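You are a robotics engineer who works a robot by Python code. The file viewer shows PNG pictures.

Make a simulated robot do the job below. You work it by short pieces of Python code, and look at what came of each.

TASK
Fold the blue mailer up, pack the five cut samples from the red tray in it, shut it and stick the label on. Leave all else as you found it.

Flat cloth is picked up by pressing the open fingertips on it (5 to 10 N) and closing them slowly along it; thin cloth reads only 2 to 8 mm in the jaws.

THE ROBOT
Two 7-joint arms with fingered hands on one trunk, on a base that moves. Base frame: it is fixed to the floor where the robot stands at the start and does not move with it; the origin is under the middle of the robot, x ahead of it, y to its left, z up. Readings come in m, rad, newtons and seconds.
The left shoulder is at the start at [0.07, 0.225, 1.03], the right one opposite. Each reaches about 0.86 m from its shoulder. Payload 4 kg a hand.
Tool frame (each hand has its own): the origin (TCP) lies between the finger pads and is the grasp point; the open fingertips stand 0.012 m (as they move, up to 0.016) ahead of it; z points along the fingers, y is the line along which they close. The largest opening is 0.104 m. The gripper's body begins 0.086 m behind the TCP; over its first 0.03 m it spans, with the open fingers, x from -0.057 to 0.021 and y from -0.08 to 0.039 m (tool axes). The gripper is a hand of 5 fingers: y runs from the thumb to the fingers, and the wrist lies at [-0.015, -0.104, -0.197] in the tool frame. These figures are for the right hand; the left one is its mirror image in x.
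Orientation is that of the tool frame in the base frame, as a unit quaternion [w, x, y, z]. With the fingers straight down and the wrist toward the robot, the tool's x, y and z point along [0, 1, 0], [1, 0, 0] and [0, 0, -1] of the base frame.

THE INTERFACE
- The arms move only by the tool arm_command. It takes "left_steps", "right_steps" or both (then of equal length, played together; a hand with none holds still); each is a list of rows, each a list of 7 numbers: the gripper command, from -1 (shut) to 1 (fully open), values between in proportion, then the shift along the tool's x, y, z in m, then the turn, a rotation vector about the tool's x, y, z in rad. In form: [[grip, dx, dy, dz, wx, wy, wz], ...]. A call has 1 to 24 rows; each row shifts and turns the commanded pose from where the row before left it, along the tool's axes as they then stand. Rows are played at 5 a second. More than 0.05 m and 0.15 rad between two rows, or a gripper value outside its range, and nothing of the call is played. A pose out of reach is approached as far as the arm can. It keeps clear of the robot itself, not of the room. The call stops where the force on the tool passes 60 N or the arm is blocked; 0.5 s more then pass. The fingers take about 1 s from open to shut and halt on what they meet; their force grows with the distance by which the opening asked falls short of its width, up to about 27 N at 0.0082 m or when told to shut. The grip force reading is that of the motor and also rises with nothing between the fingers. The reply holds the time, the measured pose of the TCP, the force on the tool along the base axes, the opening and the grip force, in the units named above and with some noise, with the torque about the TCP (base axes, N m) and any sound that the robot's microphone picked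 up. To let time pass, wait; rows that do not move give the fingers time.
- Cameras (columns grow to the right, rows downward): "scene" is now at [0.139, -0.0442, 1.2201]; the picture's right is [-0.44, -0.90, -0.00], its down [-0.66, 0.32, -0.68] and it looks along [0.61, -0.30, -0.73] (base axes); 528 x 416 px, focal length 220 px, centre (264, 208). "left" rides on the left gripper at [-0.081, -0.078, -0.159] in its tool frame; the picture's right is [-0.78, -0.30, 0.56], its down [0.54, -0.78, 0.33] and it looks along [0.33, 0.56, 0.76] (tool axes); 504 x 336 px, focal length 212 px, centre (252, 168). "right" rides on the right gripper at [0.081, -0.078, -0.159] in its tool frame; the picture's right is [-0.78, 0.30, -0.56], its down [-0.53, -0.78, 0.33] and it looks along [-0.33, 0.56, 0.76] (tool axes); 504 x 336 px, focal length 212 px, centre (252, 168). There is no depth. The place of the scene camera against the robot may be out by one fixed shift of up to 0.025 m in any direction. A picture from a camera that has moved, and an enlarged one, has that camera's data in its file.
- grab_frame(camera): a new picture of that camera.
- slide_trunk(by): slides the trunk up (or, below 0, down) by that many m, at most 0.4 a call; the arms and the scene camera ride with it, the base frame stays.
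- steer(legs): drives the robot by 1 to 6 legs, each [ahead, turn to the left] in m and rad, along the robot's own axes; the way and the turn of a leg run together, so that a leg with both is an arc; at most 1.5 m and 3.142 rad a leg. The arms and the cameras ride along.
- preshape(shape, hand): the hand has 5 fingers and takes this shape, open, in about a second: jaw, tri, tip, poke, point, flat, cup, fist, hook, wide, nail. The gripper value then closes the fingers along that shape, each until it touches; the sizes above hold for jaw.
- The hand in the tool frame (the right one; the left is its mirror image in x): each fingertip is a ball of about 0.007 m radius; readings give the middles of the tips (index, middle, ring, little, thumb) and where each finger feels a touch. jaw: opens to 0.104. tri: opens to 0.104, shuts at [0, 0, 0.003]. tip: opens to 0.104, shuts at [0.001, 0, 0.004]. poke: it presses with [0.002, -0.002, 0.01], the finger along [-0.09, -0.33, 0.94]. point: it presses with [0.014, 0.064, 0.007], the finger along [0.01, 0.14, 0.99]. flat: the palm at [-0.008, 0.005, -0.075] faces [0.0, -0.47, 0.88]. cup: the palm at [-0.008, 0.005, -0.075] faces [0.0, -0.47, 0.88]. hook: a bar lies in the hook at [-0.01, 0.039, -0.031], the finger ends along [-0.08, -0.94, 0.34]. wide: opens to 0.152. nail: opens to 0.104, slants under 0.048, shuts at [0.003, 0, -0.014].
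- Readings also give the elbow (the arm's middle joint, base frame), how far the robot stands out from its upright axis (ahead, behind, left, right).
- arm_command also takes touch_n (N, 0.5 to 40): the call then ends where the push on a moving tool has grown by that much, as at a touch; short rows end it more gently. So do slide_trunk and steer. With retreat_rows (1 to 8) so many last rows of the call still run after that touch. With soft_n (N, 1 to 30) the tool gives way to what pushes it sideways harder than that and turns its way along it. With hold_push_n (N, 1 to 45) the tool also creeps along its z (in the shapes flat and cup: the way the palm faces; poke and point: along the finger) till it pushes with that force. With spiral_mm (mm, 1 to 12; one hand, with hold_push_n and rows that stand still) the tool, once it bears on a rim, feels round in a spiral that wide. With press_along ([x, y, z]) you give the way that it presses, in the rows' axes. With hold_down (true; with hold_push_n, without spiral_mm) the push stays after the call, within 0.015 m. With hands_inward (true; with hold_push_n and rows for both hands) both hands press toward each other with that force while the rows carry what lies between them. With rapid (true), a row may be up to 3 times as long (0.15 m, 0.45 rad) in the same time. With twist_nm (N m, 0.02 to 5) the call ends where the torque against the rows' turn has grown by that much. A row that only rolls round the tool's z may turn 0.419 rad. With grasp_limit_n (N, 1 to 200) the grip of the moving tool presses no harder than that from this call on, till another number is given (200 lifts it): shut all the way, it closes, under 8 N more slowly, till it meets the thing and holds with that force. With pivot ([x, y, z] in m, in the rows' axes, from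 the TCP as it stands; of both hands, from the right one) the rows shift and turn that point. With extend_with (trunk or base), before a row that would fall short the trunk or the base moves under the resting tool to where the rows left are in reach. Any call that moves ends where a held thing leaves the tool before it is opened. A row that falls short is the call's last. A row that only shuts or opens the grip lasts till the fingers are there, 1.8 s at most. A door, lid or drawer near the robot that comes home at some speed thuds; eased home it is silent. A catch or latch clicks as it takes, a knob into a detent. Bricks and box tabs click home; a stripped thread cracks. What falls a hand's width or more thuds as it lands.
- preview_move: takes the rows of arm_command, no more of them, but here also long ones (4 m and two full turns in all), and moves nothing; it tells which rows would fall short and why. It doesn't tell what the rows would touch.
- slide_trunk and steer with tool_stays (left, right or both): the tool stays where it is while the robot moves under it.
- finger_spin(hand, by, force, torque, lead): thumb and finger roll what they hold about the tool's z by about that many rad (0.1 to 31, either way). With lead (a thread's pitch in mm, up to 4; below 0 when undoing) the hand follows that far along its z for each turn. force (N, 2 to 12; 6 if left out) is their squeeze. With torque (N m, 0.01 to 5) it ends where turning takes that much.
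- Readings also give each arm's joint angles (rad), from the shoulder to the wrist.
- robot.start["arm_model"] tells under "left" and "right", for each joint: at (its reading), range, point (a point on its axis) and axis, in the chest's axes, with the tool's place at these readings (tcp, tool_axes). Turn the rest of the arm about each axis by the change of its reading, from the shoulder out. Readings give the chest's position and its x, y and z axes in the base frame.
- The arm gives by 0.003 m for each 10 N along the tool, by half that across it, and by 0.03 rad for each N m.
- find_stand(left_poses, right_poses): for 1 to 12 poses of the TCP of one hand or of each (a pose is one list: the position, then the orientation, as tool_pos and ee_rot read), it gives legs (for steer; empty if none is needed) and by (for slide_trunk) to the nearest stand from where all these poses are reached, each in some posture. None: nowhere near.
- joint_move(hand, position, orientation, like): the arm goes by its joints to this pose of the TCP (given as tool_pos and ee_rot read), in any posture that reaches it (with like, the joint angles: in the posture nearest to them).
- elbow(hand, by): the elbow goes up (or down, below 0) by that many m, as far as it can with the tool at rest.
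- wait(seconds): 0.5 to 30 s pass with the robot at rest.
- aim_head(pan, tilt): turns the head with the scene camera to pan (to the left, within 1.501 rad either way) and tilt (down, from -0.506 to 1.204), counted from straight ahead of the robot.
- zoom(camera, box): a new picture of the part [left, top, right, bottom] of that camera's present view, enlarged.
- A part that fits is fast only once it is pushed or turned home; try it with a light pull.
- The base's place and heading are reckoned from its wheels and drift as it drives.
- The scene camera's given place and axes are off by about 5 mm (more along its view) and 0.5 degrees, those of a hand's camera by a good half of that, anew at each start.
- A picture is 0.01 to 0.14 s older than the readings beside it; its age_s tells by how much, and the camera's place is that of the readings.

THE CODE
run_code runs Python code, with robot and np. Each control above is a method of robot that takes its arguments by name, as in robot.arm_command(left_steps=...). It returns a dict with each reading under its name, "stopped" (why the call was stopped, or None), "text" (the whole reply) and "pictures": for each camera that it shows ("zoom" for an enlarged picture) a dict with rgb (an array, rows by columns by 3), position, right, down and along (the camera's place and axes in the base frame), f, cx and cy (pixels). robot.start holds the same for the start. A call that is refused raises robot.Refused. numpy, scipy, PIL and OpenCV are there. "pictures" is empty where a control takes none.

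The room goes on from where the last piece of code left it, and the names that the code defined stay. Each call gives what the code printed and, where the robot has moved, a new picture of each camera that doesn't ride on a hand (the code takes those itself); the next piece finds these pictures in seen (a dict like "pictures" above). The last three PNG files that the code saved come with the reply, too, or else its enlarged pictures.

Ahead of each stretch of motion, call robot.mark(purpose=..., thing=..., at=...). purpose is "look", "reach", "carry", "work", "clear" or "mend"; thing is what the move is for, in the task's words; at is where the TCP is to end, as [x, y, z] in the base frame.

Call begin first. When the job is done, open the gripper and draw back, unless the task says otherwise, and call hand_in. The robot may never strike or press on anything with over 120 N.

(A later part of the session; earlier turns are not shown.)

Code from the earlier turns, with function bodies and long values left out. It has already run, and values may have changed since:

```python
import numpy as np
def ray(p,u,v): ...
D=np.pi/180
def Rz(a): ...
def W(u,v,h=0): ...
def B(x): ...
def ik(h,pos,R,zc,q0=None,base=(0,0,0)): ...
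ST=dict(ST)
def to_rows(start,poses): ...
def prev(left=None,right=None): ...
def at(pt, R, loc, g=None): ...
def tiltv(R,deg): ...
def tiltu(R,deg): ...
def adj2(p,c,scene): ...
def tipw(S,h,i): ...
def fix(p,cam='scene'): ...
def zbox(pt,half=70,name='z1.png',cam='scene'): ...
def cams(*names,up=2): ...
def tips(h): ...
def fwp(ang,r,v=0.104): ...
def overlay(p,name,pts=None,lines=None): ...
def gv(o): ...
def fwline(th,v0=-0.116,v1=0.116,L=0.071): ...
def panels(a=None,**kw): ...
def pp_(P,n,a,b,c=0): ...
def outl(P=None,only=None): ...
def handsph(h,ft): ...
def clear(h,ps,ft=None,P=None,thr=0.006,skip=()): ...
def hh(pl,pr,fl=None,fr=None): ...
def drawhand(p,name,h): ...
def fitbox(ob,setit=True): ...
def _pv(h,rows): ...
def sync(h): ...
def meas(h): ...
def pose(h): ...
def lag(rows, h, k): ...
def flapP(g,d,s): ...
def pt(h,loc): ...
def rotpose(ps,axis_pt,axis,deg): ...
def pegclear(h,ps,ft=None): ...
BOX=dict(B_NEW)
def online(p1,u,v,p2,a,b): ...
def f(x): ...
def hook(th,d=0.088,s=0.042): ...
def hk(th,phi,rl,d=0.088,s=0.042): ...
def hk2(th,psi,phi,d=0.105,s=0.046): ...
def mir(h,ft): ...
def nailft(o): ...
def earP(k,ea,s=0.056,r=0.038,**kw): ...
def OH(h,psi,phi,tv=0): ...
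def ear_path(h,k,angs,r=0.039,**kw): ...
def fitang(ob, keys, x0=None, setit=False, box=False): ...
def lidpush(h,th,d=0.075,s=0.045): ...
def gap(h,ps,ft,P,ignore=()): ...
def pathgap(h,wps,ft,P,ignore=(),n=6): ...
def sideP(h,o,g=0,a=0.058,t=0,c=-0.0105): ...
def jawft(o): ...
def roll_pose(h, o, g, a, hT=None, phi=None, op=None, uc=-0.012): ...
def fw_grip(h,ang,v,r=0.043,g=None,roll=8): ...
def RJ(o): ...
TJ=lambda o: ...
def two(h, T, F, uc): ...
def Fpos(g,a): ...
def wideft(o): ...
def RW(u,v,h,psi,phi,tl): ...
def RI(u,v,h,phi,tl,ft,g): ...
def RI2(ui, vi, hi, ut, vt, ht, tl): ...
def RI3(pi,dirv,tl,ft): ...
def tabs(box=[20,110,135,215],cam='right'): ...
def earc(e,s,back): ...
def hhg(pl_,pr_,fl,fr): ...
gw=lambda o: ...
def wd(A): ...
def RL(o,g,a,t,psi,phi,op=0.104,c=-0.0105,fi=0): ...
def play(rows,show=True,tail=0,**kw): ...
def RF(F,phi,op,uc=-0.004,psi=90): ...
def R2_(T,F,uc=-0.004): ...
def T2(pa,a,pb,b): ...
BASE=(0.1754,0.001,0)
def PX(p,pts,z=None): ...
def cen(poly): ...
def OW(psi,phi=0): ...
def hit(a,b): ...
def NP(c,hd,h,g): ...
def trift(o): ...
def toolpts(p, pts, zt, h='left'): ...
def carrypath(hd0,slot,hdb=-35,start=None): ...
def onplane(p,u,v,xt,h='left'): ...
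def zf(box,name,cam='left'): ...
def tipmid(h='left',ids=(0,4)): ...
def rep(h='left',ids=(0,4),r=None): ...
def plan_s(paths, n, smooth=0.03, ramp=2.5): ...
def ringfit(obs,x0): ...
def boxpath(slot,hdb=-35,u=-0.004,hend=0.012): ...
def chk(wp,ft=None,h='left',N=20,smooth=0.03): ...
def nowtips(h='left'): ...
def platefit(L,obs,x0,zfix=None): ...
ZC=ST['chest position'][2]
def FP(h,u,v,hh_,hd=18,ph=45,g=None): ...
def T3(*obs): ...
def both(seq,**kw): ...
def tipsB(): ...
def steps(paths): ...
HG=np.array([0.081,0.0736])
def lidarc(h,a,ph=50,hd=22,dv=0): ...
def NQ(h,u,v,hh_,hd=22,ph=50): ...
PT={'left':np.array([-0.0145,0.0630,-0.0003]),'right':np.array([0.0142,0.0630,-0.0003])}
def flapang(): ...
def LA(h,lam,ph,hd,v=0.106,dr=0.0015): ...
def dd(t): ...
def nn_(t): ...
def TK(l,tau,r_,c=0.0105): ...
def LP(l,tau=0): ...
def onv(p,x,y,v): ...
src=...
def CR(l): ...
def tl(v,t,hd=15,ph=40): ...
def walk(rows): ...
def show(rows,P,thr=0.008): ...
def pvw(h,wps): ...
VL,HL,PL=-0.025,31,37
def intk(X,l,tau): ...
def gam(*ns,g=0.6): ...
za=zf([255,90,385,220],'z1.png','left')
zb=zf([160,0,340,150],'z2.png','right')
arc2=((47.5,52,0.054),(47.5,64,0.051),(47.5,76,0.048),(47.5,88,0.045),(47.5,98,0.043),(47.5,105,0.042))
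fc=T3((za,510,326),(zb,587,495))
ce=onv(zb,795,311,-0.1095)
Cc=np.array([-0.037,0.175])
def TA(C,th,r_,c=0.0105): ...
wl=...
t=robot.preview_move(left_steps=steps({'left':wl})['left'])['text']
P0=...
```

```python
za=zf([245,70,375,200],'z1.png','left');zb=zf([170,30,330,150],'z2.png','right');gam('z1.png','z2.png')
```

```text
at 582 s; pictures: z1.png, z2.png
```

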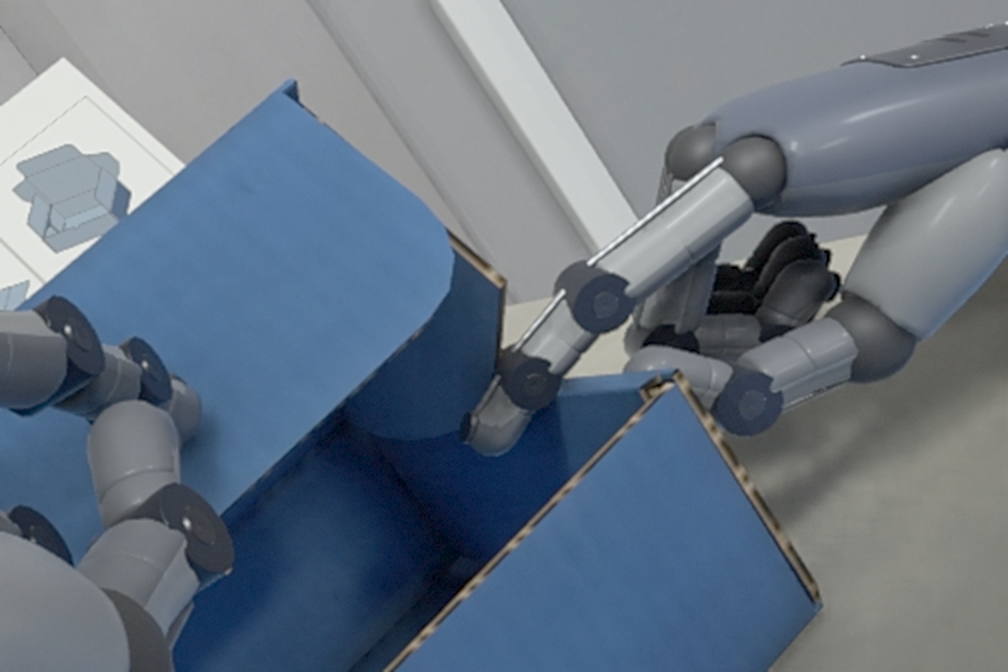

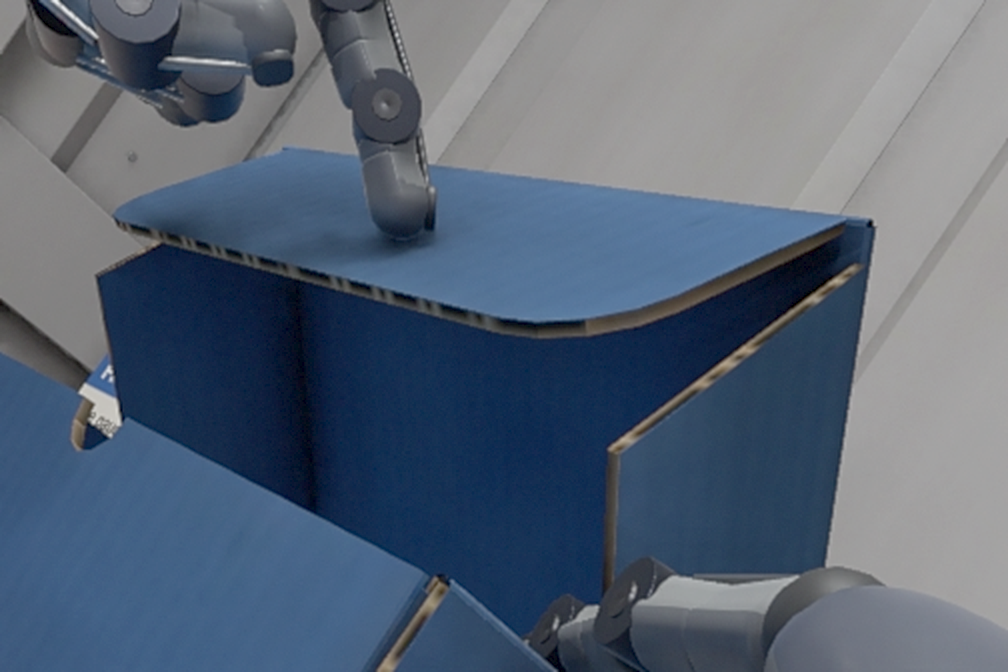

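```python
print('crease end',T3((za,294,81),(zb,872,224)))
print('tuck root',T3((za,297,101),(zb,846,222)))
print('flap corner',T3((za,504,283),(zb,612,452)))
print('wall corner',T3((za,677,375),(zb,440,582)),'bottom',T3((za,820,604),(P0[2],381,416)))
print('tuck corner pts',T3((za,446,228),(zb,648,306)),T3((za,455,252),(zb,586,320)),T3((za,446,295),(zb,535,323)),T3((za,425,325),(zb,490,317)))
# tuck edge line (parallel to v): intersect planes of both cameras
def edge_uh(obs):
    A=[];b=[]
    for p,x,y in obs:
        o,d=ray(p,x/2,y/2);o=B(o);d=Rz(-BOX['a'])@d;n=np.array([-d[2],d[0]]);n/=np.linalg.norm(n);A.append(n);b.append(n@o[[0,2]])
    x=np.linalg.lstsq(np.array(A),np.array(b),rcond=None)[0];return x.round(4),(np.array(A)@x-b).round(4)
print('tuck outer edge',edge_uh([(za,340,405),(za,228,510),(zb,440,305),(zb,300,268),(zb,120,218)]))
print('front top outer',edge_uh([(za,600,462),(za,450,612),(zb,300,508),(zb,135,420)]))
print('notch',T3((P0[1],565,415),(zb,125,419)))
```

```text
crease end (array([-0.037 , -0.1096,  0.1742]), array([0.0009, 0.0009]))
tuck root (array([-0.0398, -0.1063,  0.1711]), array([0.0017, 0.0017]))
flap corner (array([-0.0599, -0.1112,  0.1082]), array([0.0005, 0.0005]))
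wall corner (array([-0.0823, -0.1206,  0.0715]), array([0.0007, 0.0007])) bottom (array([-0.0803, -0.1203, -0.001 ]), array([0.001, 0.001]))
tuck corner pts (array([-0.0658, -0.1043,  0.1303]), array([0.0021, 0.0021])) (array([-0.0703, -0.0994,  0.1244]), array([0.0003, 0.0003])) (array([-0.0726, -0.0907,  0.1199]), array([0.001, 0.001])) (array([-0.0743, -0.0816,  0.1184]), array([0.0007, 0.0007]))
tuck outer edge (array([-0.0777,  0.1187]), array([-0.0001,  0.    ,  0.0013,  0.0005, -0.0017]))
front top outer (array([-0.0872,  0.0721]), array([ 0.0001, -0.0001,  0.0004, -0.0004]))
notch (array([-0.087 , -0.014 ,  0.0713]), array([0.0006, 0.0006]))
at 582 s; pictures: none, as the robot has not moved
```

```python
BOX['o']=W(-0.0015,-0.0005,0)
src=src.replace('.152','.154');exec(src)
def CR(l):return HG+0.154*dd(l)
print(CR(49.5),B(pose('left')[0]+pose('left')[1]@PT['left']).round(4),B(pose('right')[0]+pose('right')[1]@PT['right']).round(4))
def ontop(l,s=0.138,c=0.0105):return HG+s*dd(l)+c*nn_(l)
def tr(v,t,hd=50,ph=40):return FP('right',t[0],v,t[1],hd,ph)
tL=B(pose('left')[0]+pose('left')[1]@PT['left'])[[0,2]]+0.0065*np.array([0.87,-0.5])
def rotH(t,a):
    x=t-HG;c,s=np.cos(a*D),np.sin(a*D);return HG+np.array([c*x[0]-s*x[1],s*x[0]+c*x[1]])
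for hd,ph,v in((62,45,0.088),(50,40,0.088),(45,35,0.08),(35,40,0.08)):
    print(hd,ph,v)
    q=ST['right_joint angles']
    for l in(49.5,69,80,90):
        ps=tr(v,ontop(l),hd,ph);s=ik('right',ps[0],ps[1],ZC,q,BASE);q=s[0]
        pl=tl(VL,rotH(tL,min(l,69)-49.5),HL,PL)
        print('   ',l,clear('right',ps,P=LP(l,100 if l<80 else 90),thr=0.008),'|',hh(pl,ps),np.round(s[1:3],2))
    print('   ',pvw('right',[tr(v,ontop(l),hd,ph) for l in(49.5,69,80,90)]))
```

```text
[-0.03610252  0.173615  ] [-0.0636 -0.0245  0.1414] [-0.0315 -0.0975  0.072 ]
62 45 0.088
    49.5 lid/idx:2 lid/idxT:2 dR/idx:6 dR/thumbT:7 tuck/idx:6 | hands 74 idx/idx [0.   0.58]
    69 lid/idx:2 lid/idxT:1 lid/thumbT:8 | hands 74 idx/idx [0.   0.62]
    80 lid/idx:2 lid/idxT:1 | hands 59 idx/idx [0.   0.68]
    90 front/thumb:3 front/thumbT:5 eFR/thumb:2 eFR/thumbT:4 lid/idx:2 lid/idxT:0 oR/thumb:-0 oR/thumbT:-1 sR/idx:8 sR/thumb:5 sR/thumbT:3 | hands 54 idx/idx [0.   0.74]
    every row is in reach
50 40 0.088
    49.5 lid/idx:2 lid/idxT:1 lid/thumbT:7 dR/idx:7 tuck/idx:5 tuck/thumbT:6 | hands 74 idx/idx [0.01 0.37]
    69 lid/idx:2 lid/idxT:1 lid/thumbT:8 tuck/thumbT:8 | hands 74 idx/idx [0.01 0.42]
    80 lid/idx:2 lid/idxT:1 | hands 60 idx/idx [0.   0.48]
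    90 front/thumb:5 front/thumbT:7 eFR/thumb:6 lid/idx:3 lid/idxT:0 oR/thumb:4 oR/thumbT:5 | hands 54 idx/idx [0.   0.54]
    every row is in reach
45 35 0.08
    49.5 lid/idx:2 lid/idxT:1 lid/thumbT:6 tuck/idx:6 tuck/thumb:3 tuck/thumbT:2 | hands 68 idx/idx [0.02 0.24]
    69 lid/idx:2 lid/idxT:1 tuck/thumb:6 tuck/thumbT:6 | hands 68 idx/idx [0.01 0.29]
    80 lid/idx:3 lid/idxT:1 | hands 53 idx/idx [0.01 0.35]
    90 front/thumb:7 lid/idx:3 lid/idxT:0 | hands 47 idx/idx [0.01 0.41]
    every row is in reach
35 40 0.08
    49.5 lid/idx:0 lid/idxT:1 tuck/idx:3 tuck/thumb:3 tuck/thumbT:4 | hands 68 idx/idx [0.02 0.19]
    69 lid/idx:2 lid/idxT:1 | hands 68 idx/idx [0.01 0.26]
    80 lid/idx:2 lid/idxT:1 | hands 53 idx/idx [0.01 0.33]
    90 lid/idx:3 lid/idxT:0 | hands 47 idx/idx [0.01 0.4 ]
    every row is in reach
at 582 s; pictures: scene
```

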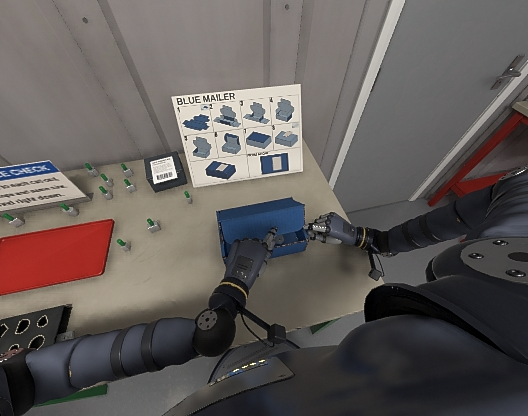

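```python
wr=[FP('right',-0.038,0.106,0.084,62,55),FP('right',-0.050,0.132,0.100,62,54),FP('right',-0.034,0.138,0.170,59,48),FP('right',-0.020,0.118,0.192,56,44),tr(0.090,ontop(49.5,0.138,0.018),55,42)]
rr=plan_s({'right':wr},10,smooth=0.012,ramp=2)['right']
t0=B(pose('left')[0]+pose('left')[1]@PT['left'])[[0,2]]
rl=steps({'left':[tl(-0.0255,t0+(tL-t0)*0.6,HL,PL)]+[tl(-0.0265,tL,HL,PL)]*10})['left']
rows={'left':rl,'right':[[1,0,0,0,0,0,0]]+rr}
show(rows,LP(49.5,102),0.007)
t=robot.preview_move(left_steps=rows['left'],right_steps=rows['right'])['text'];print(t[:200].split('\n')[0])
```

```text
0 l [-0.06  -0.026  0.139] tuck/idx:-2 tuck/idxT:-6 | r [-0.032 -0.098  0.072] eFR/idx:3 eFR/thumb:7 eFR/thumbT:5 dR/idx:4 oR/idx:-5 oR/thumb:7 oR/thumbT:5 sR/idx:-8 sR/idxT:6 iR/idx:-8 iR/idxT:3 |  hands 88 idx/idx
1 l [-0.058 -0.026  0.138] tuck/idx:-5 tuck/idxT:-7 | r [-0.034 -0.101  0.076] eFR/idx:6 dR/idx:2 dR/idxT:5 oR/idx:-2 sR/idx:-6 sR/idxT:3 iR/idx:-4 iR/idxT:-0 |  hands 85 idx/idx
2 l [-0.058 -0.026  0.138] tuck/idx:-5 tuck/idxT:-7 | r [-0.04  -0.111  0.087] dR/idx:-1 dR/idxT:-2 oR/idx:5 oR/idxT:5 sR/idx:2 sR/idxT:1 iR/idx:6 iR/idxT:4 |  hands 87 idx/idx
3 l [-0.058 -0.026  0.138] tuck/idx:-5 tuck/idxT:-7 | r [-0.048 -0.128  0.099]  |  hands 96 idx/idx
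4 l [-0.058 -0.026  0.138] tuck/idx:-5 tuck/idxT:-7 | r [-0.046 -0.134  0.119]  |  hands 98 idx/idx
5 l [-0.058 -0.026  0.138] tuck/idx:-5 tuck/idxT:-7 | r [-0.041 -0.135  0.14 ]  |  hands 99 idx/idx
6 l [-0.058 -0.026  0.138] tuck/idx:-5 tuck/idxT:-7 | r [-0.036 -0.137  0.161]  |  hands 105 idx/idx
7 l [-0.058 -0.026  0.138] tuck/idx:-5 tuck/idxT:-7 | r [-0.028 -0.129  0.18 ]  |  hands 106 idx/idx
8 l [-0.058 -0.026  0.138] tuck/idx:-5 tuck/idxT:-7 | r [-0.018 -0.111  0.188]  |  hands 97 idx/idx
9 l [-0.058 -0.026  0.138] tuck/idx:-5 tuck/idxT:-7 | r [-0.014 -0.095  0.18 ]  |  hands 83 idx/idx
10 l [-0.058 -0.026  0.138] tuck/idx:-5 tuck/idxT:-7 | r [-0.012 -0.09   0.177] lid/thumbT:7 |  hands 79 idx/idx
left max 0.004 0.0
right max 0.023 0.058
every row is in reach
at 582 s; pictures: scene
```

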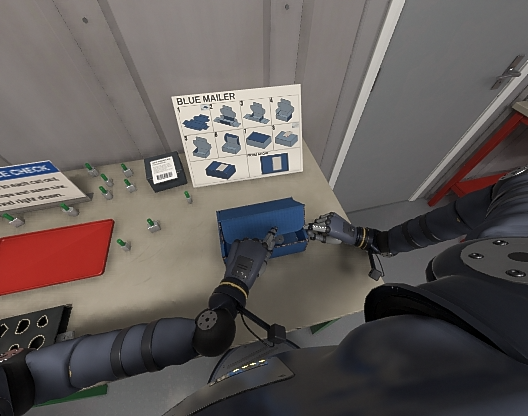

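```python
wr=[FP('right',-0.044,0.107,0.084,62,55),FP('right',-0.055,0.132,0.100,62,54),FP('right',-0.034,0.138,0.170,59,48),FP('right',-0.020,0.118,0.194,56,44),tr(0.090,ontop(49.5,0.138,0.019),55,42)]
rr=plan_s({'right':wr},10,smooth=0.012,ramp=2)['right']
rows={'left':rl,'right':[[1,0,0,0,0,0,0]]+rr}
robot.mark(purpose='reach',thing='lid of the blue mailer',at=wr[-1][0].tolist())
r=play(rows);tipsB()
P0=cams('scene','left','right')
for p,n in zip(P0,['o0.png','o1.png','o2.png']):overlay(p,n,lines=outl(LP(49.5,102),only=('lid','tuck','dL','dR','front','oL','oR')))
```

```text
t 585.1 stopped: None
  left box [-0.0938  0.0119  0.1009] F [-1.6, 1.3, 2.4] T [-0.15, -0.14, -0.08] op 0.096 ff 0.1 q [ 0.65  0.33 -1.7   2.09 -0.6  -1.08  1.31]
  right box [-0.0277 -0.1363  0.133 ] F [0.6, 0.4, 0.3] T [0.06, -0.03, 0.0] op 0.0962 ff 0.1 q [ 0.95  1.66 -1.86  2.05  0.81  0.64  0.2 ]
   > left_touch: [[-0.0105, 0.0681, 0.0053], -, -, -, -]
   > right_touch: [[0.0172, 0.0572, 0.0012], -, -, -, -]
   > left joints allow a turn about the tool's z of: [2.269, -1.222]
   > right joints allow a turn about the tool's z of: [1.571, -3.84]
left idx [-0.0591 -0.0256  0.1389] tool [-0.014, 0.062, -0.0005] touch [[-0.0105, 0.0681, 0.0053], None, None, None, None] Fmean [-1.8  0.9  2.4]
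right idx [-0.0123 -0.0903  0.1752] tool [0.0137, 0.0628, 0.0001] touch [[0.0172, 0.0572, 0.0012], None, None, None, None] Fmean [0.5 0.5 0.3]
at 585 s; pictures: scene, o0.png, o1.png, o2.png
```

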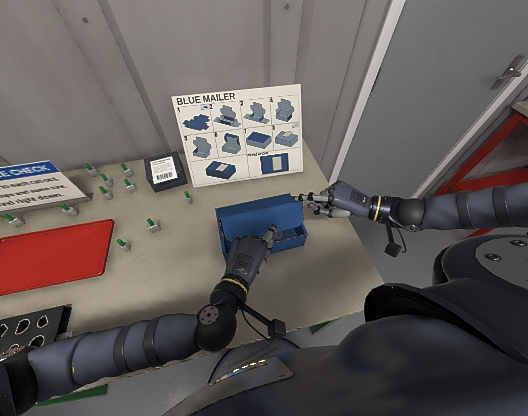

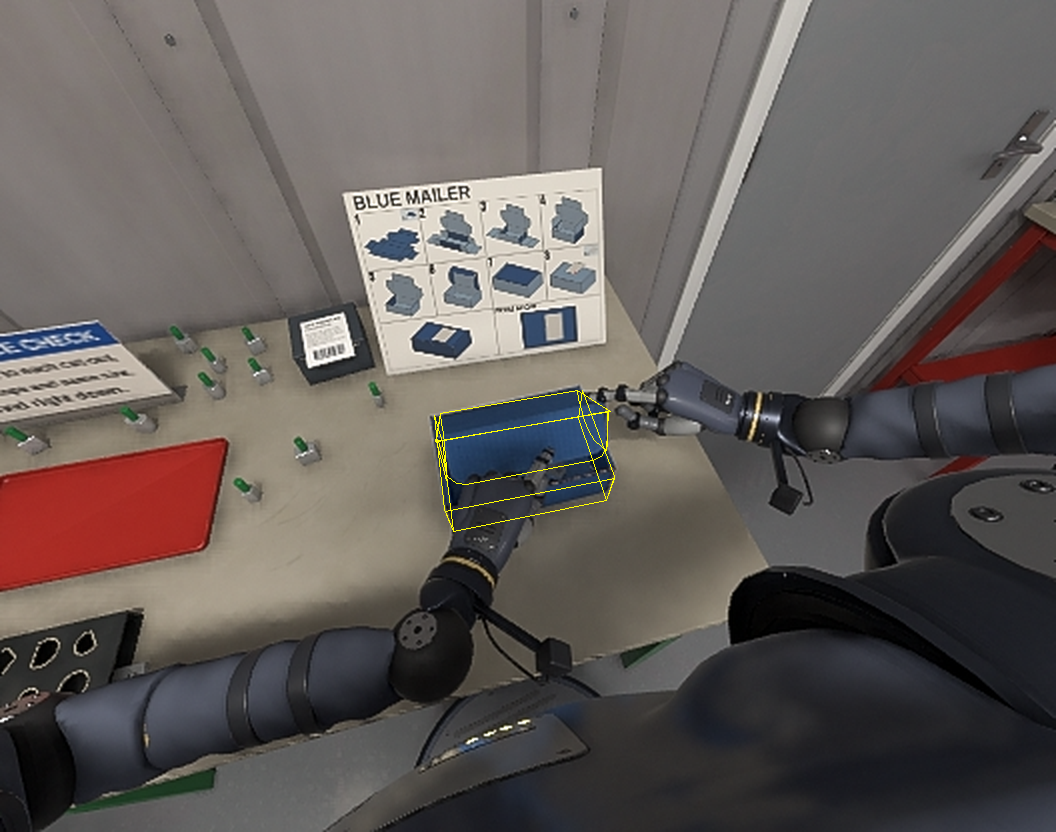

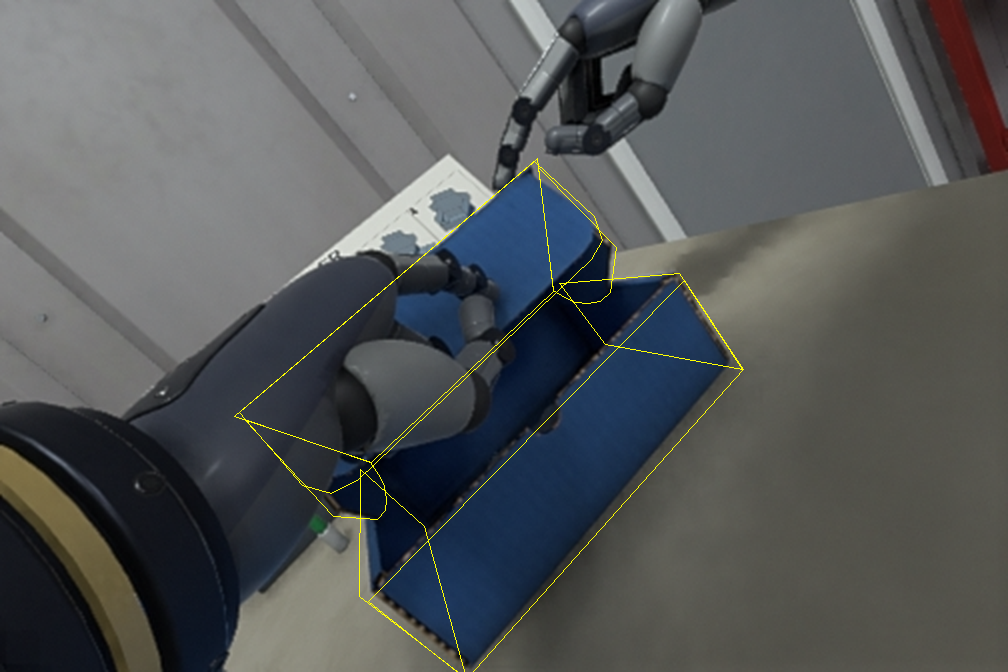

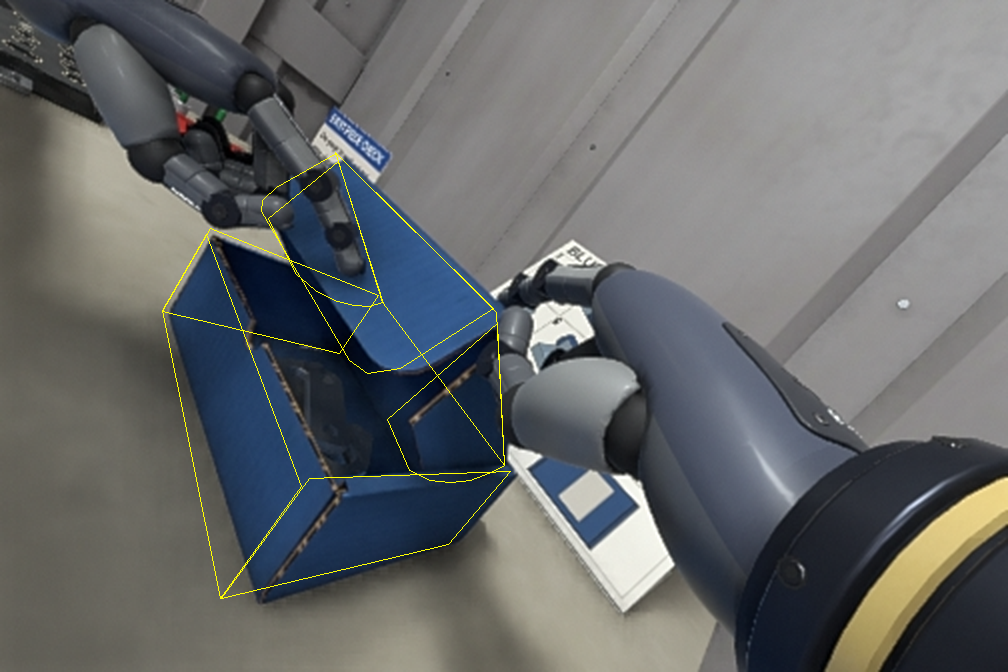

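```python
za=zf([235,65,385,195],'z1.png','left');zb=zf([100,130,280,310],'z2.png','right');gam('z1.png','z2.png')
```

```text
at 585 s; pictures: z1.png, z2.png
```

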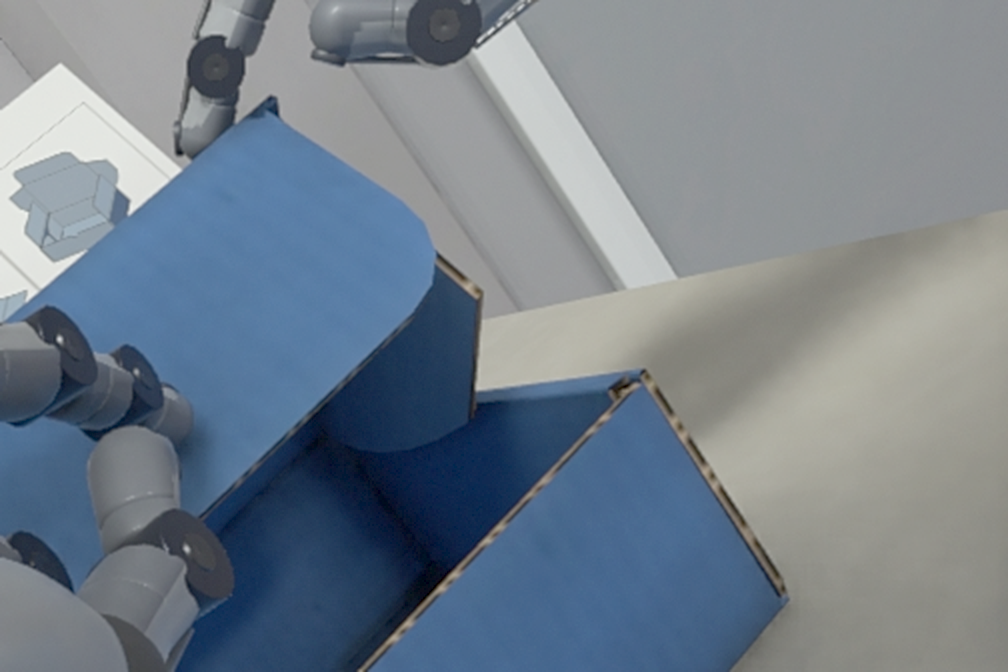

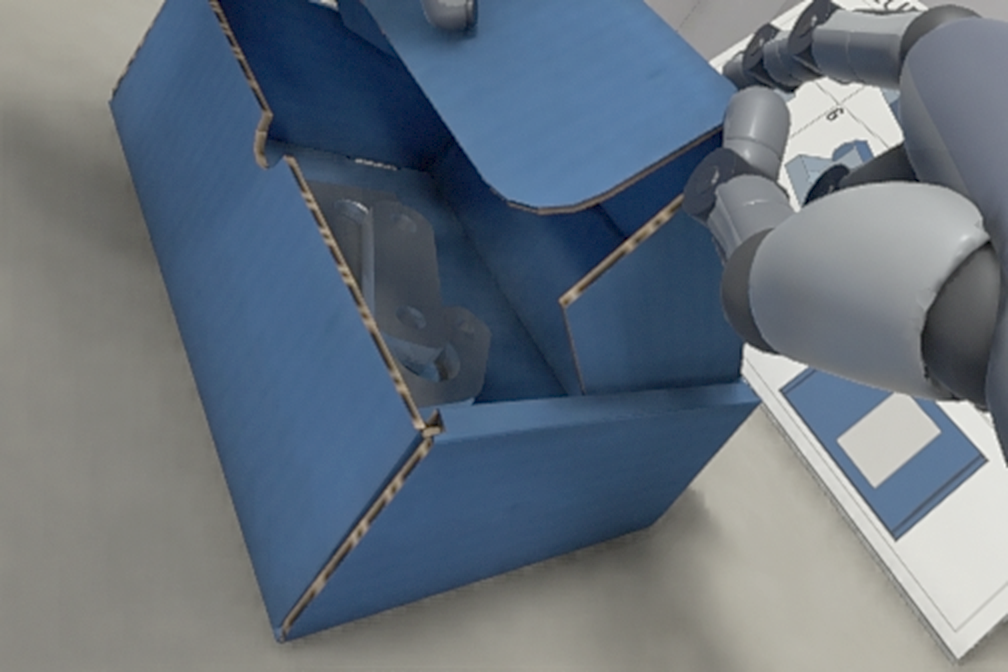

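```python
fitbox([(za,787,599,(-0.0795,-0.119,-0.002)),(zb,281,640,(-0.0795,-0.119,-0.002)),(za,645,372,(-0.0805,-0.119,0.0715)),(zb,433,433,(-0.0805,-0.119,0.0715)),(zb,652,526,(0.078,-0.119,-0.002)),(zb,758,400,(0.078,-0.119,0.075)),(zb,110,102,(-0.0805,0.117,-0.002)),(P0[1],463,664,(-0.0805,0.117,-0.002))])
print('crease end',T3((za,275,98),(P0[2],497,312)))
print('flap corner',T3((za,482,294),(zb,563,302)))
print('wall corner',T3((za,645,372),(zb,433,433)))
print('tuck corner pts',T3((za,436,252),(zb,540,209)),T3((za,432,288),(zb,507,201)),T3((za,412,317),(zb,484,180)))
print('tuck outer edge',edge_uh([(za,340,384),(za,205,517),(zb,470,162),(zb,400,60)]))
print('front top inner',edge_uh([(za,600,417),(za,400,628),(zb,424,425),(zb,300,170),(zb,222,5)]))
print('notch',T3((P0[1],557,401),(zb,288,157)),T3((P0[1],527,430),(zb,266,114)))
tipsB();print(B(pose('left')[0]+pose('left')[1]@PT['left']).round(4),B(pose('right')[0]+pose('right')[1]@PT['right']).round(4))
```

```text
shift mm [12.7 -2. ] turn 2.21 res [-0.6  0.3 -1.9 -0.1 -1.8  0.7 -1.6  1.   1.6  0.1  4.7 -2.2  1.8  1.5
  3.4  3.7]
[ 0.62105413 -0.1762693   0.86335028] -9.832026704755865
crease end (array([-0.0479, -0.1028,  0.1722]), array([0.0004, 0.0004]))
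flap corner (array([-0.0589, -0.1105,  0.1067]), array([0.0012, 0.0012]))
wall corner (array([-0.0809, -0.1198,  0.0722]), array([0.0013, 0.0013]))
tuck corner pts (array([-0.0732, -0.0984,  0.1253]), array([0.0008, 0.0008])) (array([-0.0761, -0.0907,  0.1207]), array([0.0009, 0.0009])) (array([-0.0779, -0.0816,  0.1197]), array([0.0009, 0.0009]))
tuck outer edge (array([-0.0739,  0.1176]), array([-0.0003,  0.0003, -0.0002,  0.0002]))
front top inner (array([-0.0782,  0.0697]), array([-0.0002,  0.0002, -0.0001,  0.0002, -0.0001]))
notch (array([-0.0835, -0.0132,  0.0715]), array([0.001, 0.001])) (array([-0.0838,  0.0094,  0.0719]), array([0.0004, 0.0004]))
left idx [-0.0729 -0.0235  0.1389] tool [-0.014, 0.062, -0.0005] touch [[-0.0105, 0.0681, 0.0053], None, None, None, None] Fmean [-1.8  1.   2.4]
right idx [-0.0286 -0.09    0.1752] tool [0.0137, 0.0628, 0.0001] touch [[0.0172, 0.0572, 0.0012], None, None, None, None] Fmean [0.5 0.5 0.3]
[-0.0718 -0.0245  0.1382] [-0.0279 -0.0897  0.1777]
at 585 s; pictures: none, as the robot has not moved
```

```python
VL=-0.0245
seq=((50.3,97,0.050,0.146),(51.5,100,0.052,0.143),(53.2,102.5,0.053,0.143),(55,104,0.054,0.144),(56,104,0.054,0.145))
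wl=[tl(VL,TK(l,tau,r_,0.0088),HL,PL) for l,tau,r_,s in seq]
wr=[tr(0.090,ontop(l,s,0.008),55-(l-50)*0.3,42-(l-50)*0.15) for l,tau,r_,s in seq]
rows=steps({'left':wl,'right':wr});show(rows,lambda i:LP(seq[i][0],seq[i][1]),0.005)
robot.mark(purpose='work',thing='lid of the blue mailer',at=wr[-1][0].tolist())
r=play(rows,tail=2);tipsB()
P0=cams('scene','left','right')
for p,n in zip(P0,['o0.png','o1.png','o2.png']):overlay(p,n,lines=outl(LP(56,103),only=('lid','tuck','dL','dR','front','oL','oR')))
```

```text
0 l [-0.072 -0.025  0.135] tuck/idx:3 tuck/idxT:-1 | r [-0.026 -0.09   0.173] lid/idx:-1 lid/idxT:-2 tuck/idx:3 tuck/idxT:5 |  hands 76 idx/idx
1 l [-0.072 -0.025  0.128] tuck/idx:3 tuck/idxT:-1 | r [-0.026 -0.09   0.169] lid/idx:-1 lid/idxT:-2 tuck/idx:3 |  hands 77 idx/idx
2 l [-0.072 -0.025  0.121] tuck/idx:2 tuck/idxT:-1 | r [-0.029 -0.09   0.166] lid/idx:-1 lid/idxT:-2 tuck/idx:3 |  hands 78 idx/idx
3 l [-0.073 -0.025  0.115] tuck/idx:2 tuck/idxT:-1 | r [-0.032 -0.09   0.163] lid/idx:-1 lid/idxT:-2 tuck/idx:4 |  hands 78 idx/idx
4 l [-0.073 -0.025  0.112] tuck/idx:2 tuck/idxT:-1 | r [-0.035 -0.09   0.161] lid/idx:-1 lid/idxT:-2 tuck/idx:3 |  hands 78 idx/idx
left max 0.007 0.039
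right max 0.006 0.037
t 586.6 stopped: None
  left box [-0.111   0.0119  0.0755] F [-3.7, 0.5, 1.8] T [-0.14, -0.19, -0.08] op 0.0003 ff 0.0 q [ 0.59  0.31 -1.71  2.02 -0.69 -1.07  1.36]
  right box [-0.0518 -0.1356  0.1202] F [-0.7, 0.8, 1.0] T [-0.02, 0.0, 0.0] op 0.0962 ff 0.1 q [ 0.92  1.64 -1.88  2.03  0.83  0.66  0.16]
   > left_mean force: [-2.73, 0.09, 2.33]
   > left_touch: [[-0.011, 0.0698, 0.0047], -, -, -, -]
   > right_mean force: [-0.28, -0.16, -0.11]
   > left joints allow a turn about the tool's z of: [2.269, -1.222]
   > right joints allow a turn about the tool's z of: [1.571, -4.014]
left idx [-0.0742 -0.0264  0.114 ] tool [-0.0137, 0.0641, 0.0006] touch [[-0.011, 0.0698, 0.0047], None, None, None, None] Fmean [-2.7 -0.4  2.3]
right idx [-0.0345 -0.0896  0.1617] tool [0.0137, 0.0628, 0.0001] touch None Fmean [-0.2 -0.2 -0.1]
at 587 s; pictures: scene, o0.png, o1.png, o2.png
```

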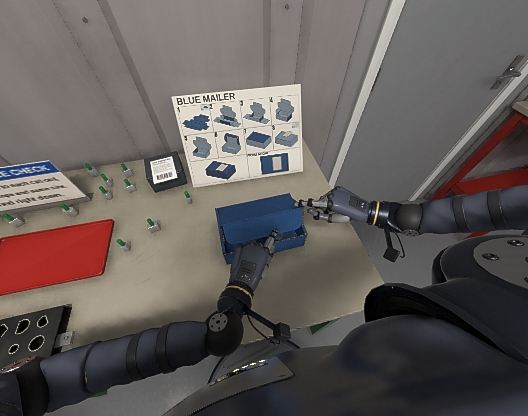

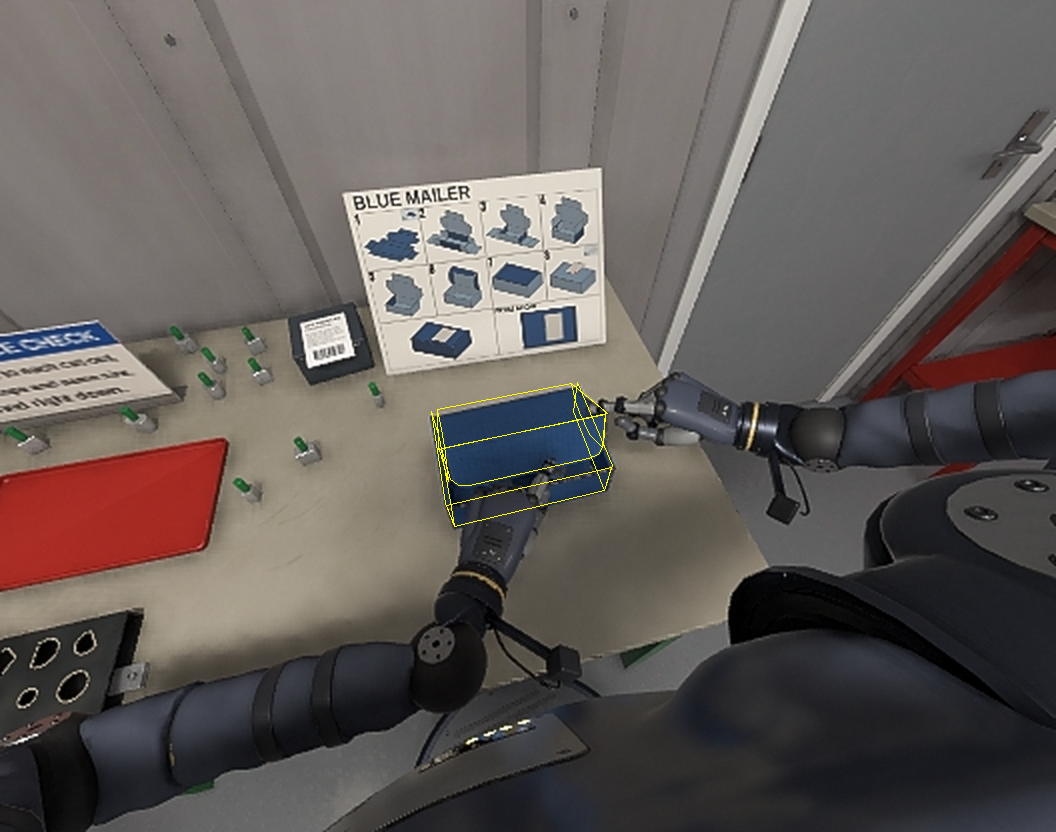

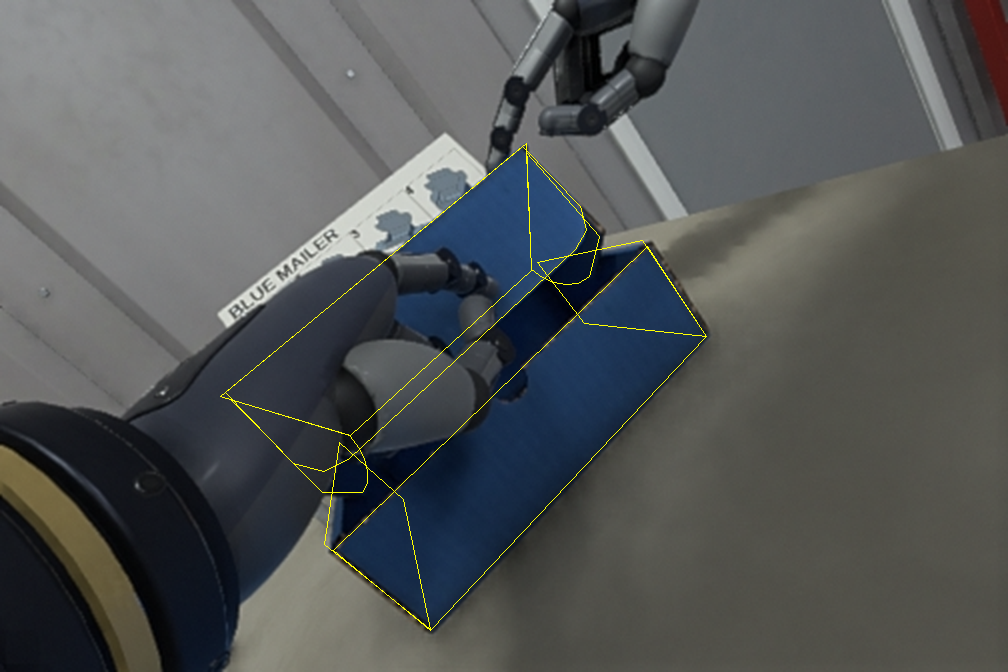

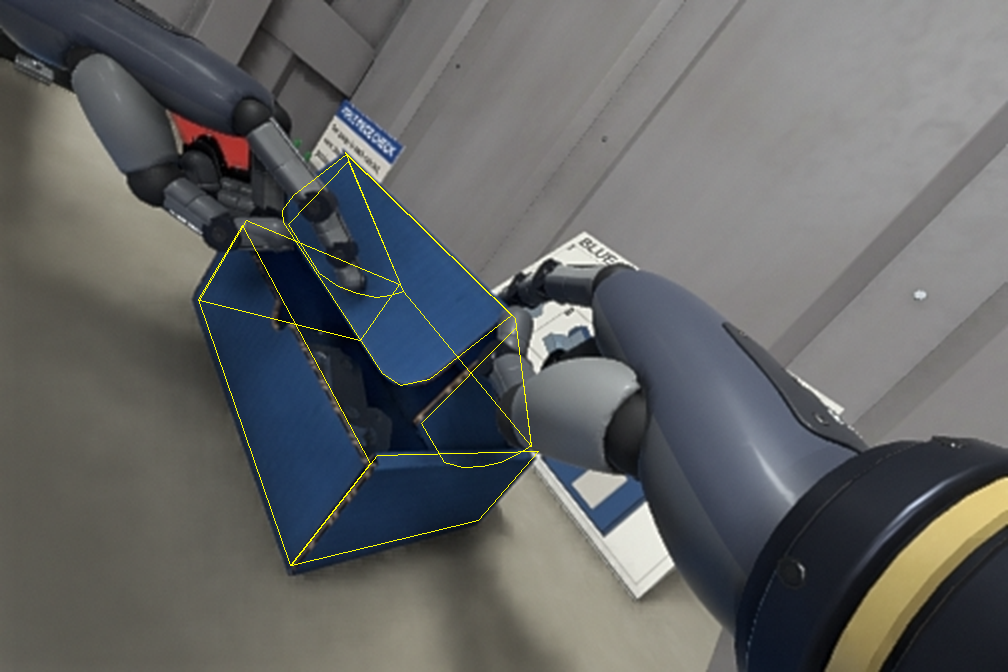

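```python
za=zf([225,55,375,185],'z1.png','left');zb=zf([100,120,280,300],'z2.png','right');gam('z1.png','z2.png')
```

```text
at 587 s; pictures: z1.png, z2.png
```

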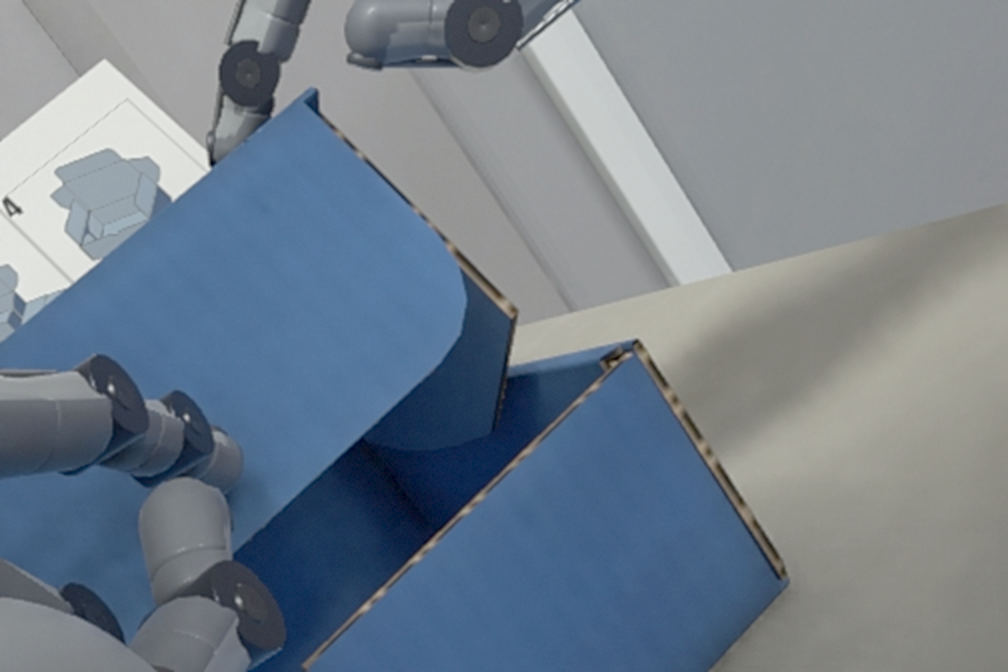

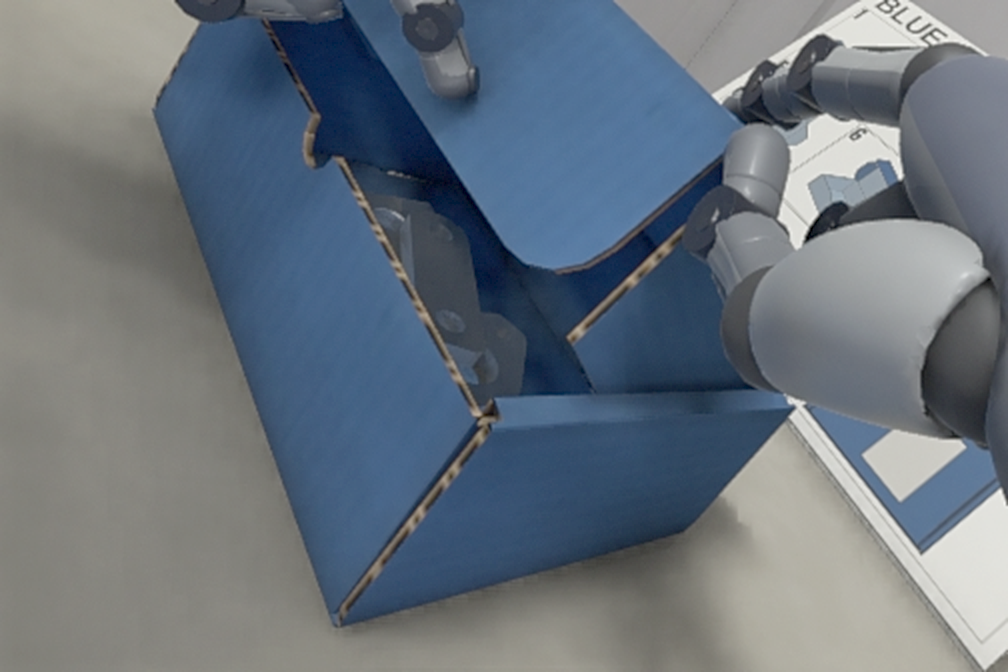

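```python
e1=edge_uh([(za,420,383),(za,240,551),(zb,495,232),(zb,410,105)]);e2=edge_uh([(za,590,383),(za,330,640),(zb,480,410),(zb,346,160),(zb,272,25)])
print('tuck outer edge',e1,np.linalg.norm(e1[0]-HG),'front inner',e2,np.linalg.norm(e2[0]-HG))
print('crease end',T3((za,316,90),(P0[2],514,316)),'flap corner',T3((za,516,316),(zb,569,339)),'wall corner',T3((za,637,342),(zb,490,420)))
print('tuck pts',T3((za,466,288),(zb,555,270)),T3((za,460,335),(zb,523,263)),T3((za,440,365),(zb,503,245)))
seq=((58,103.5,0.054,0.145),(61,103,0.053,0.145),(64,103,0.052,0.145),(66.5,102.5,0.050,0.145),(68.5,102,0.048,0.145))
wl=[tl(VL,TK(l,tau,r_,0.0088),HL,PL) for l,tau,r_,s in seq]
wr=[tr(0.090,ontop(l,s,0.006),55-(l-50)*0.3,42-(l-50)*0.15) for l,tau,r_,s in seq]
rows=steps({'left':wl,'right':wr});show(rows,lambda i:LP(seq[i][0],seq[i][1]),0.007)
```

```text
tuck outer edge (array([-0.0718,  0.0969]), array([-0.0001,  0.0002, -0.0003,  0.0002])) 0.15456626410701657 front inner (array([-0.0808,  0.0725]), array([-0.0005,  0.0005, -0.0002, -0.0002,  0.0003])) 0.16180373914097287
crease end (array([-0.0479, -0.1072,  0.1594]), array([0.0009, 0.0009])) flap corner (array([-0.0609, -0.1087,  0.0907]), array([0.0003, 0.0003])) wall corner (array([-0.0797, -0.1186,  0.0722]), array([0.0005, 0.0005]))
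tuck pts (array([-0.0694, -0.0979,  0.1048]), array([0.0005, 0.0005])) (array([-0.071 , -0.0892,  0.0986]), array([0., 0.])) (array([-0.0721, -0.0805,  0.0971]), array([0.0001, 0.0001]))
0 l [-0.075 -0.025  0.107] tuck/idx:1 tuck/idxT:-3 | r [-0.039 -0.09   0.156] lid/idx:-3 lid/idxT:-4 tuck/idx:2 tuck/idxT:4 |  hands 75 idx/idx
1 l [-0.077 -0.025  0.1  ] tuck/idx:1 tuck/idxT:-3 | r [-0.043 -0.09   0.149] lid/idx:-3 lid/idxT:-4 tuck/idx:2 tuck/idxT:4 |  hands 74 idx/idx
2 l [-0.078 -0.025  0.092] tuck/idx:1 tuck/idxT:-3 | r [-0.047 -0.09   0.143] lid/idx:-3 lid/idxT:-4 tuck/idx:2 tuck/idxT:4 |  hands 74 idx/idx
3 l [-0.078 -0.025  0.088] tuck/idx:1 tuck/idxT:-3 | r [-0.05  -0.09   0.137] lid/idx:-3 lid/idxT:-4 tuck/idx:3 tuck/idxT:4 |  hands 72 idx/idx
4 l [-0.079 -0.025  0.084] front/idxT:6 tuck/idx:1 tuck/idxT:-3 | r [-0.052 -0.09   0.132] lid/idx:-3 lid/idxT:-4 tuck/idx:3 tuck/idxT:4 |  hands 71 idx/idx
left max 0.007 0.0
right max 0.008 0.018
at 587 s; pictures: none, as the robot has not moved
```

```python
r=play(rows);tipsB()
P0=cams('scene','left','right')
for p,n in zip(P0,['o0.png','o1.png','o2.png']):overlay(p,n,lines=outl(LP(68.5,102),only=('lid','tuck','dL','dR','front','oL','oR')))
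za=zf([215,45,365,205],'z1.png','left');zb=zf([110,110,290,290],'z2.png','right');gam('z1.png','z2.png')
```

```text
t 588.1 stopped: None
  left box [-0.1166  0.0129  0.047 ] F [-4.1, 0.5, -0.1] T [-0.02, -0.12, -0.14] op 0.0962 ff 0.0 q [ 0.55  0.31 -1.73  1.94 -0.76 -1.03  1.43]
  right box [-0.0714 -0.1366  0.0916] F [0.2, -0.6, 2.0] T [0.07, 0.0, -0.03] op 0.0 ff 0.1 q [ 0.87  1.62 -1.95  2.05  1.02  0.69 -0.08]
   > left_touch: [[-0.0105, 0.0675, 0.0064], -, -, -, -]
   > right_touch: [[0.0152, 0.0599, 0.0028], -, -, -, -]
   > left joints allow a turn about the tool's z of: [2.269, -1.396]
   > right joints allow a turn about the tool's z of: [1.571, -4.014]
left idx [-0.0814 -0.0237  0.083 ] tool [-0.0131, 0.0608, 0.0008] touch [[-0.0105, 0.0675, 0.0064], None, None, None, None] Fmean [-4.1 -0.2 -0.1]
right idx [-0.0494 -0.0901  0.1319] tool [0.0138, 0.0639, 0.0005] touch [[0.0152, 0.0599, 0.0028], None, None, None, None] Fmean [ 0.3 -0.6  2. ]
at 588 s; pictures: scene, o2.png, z1.png, z2.png
```

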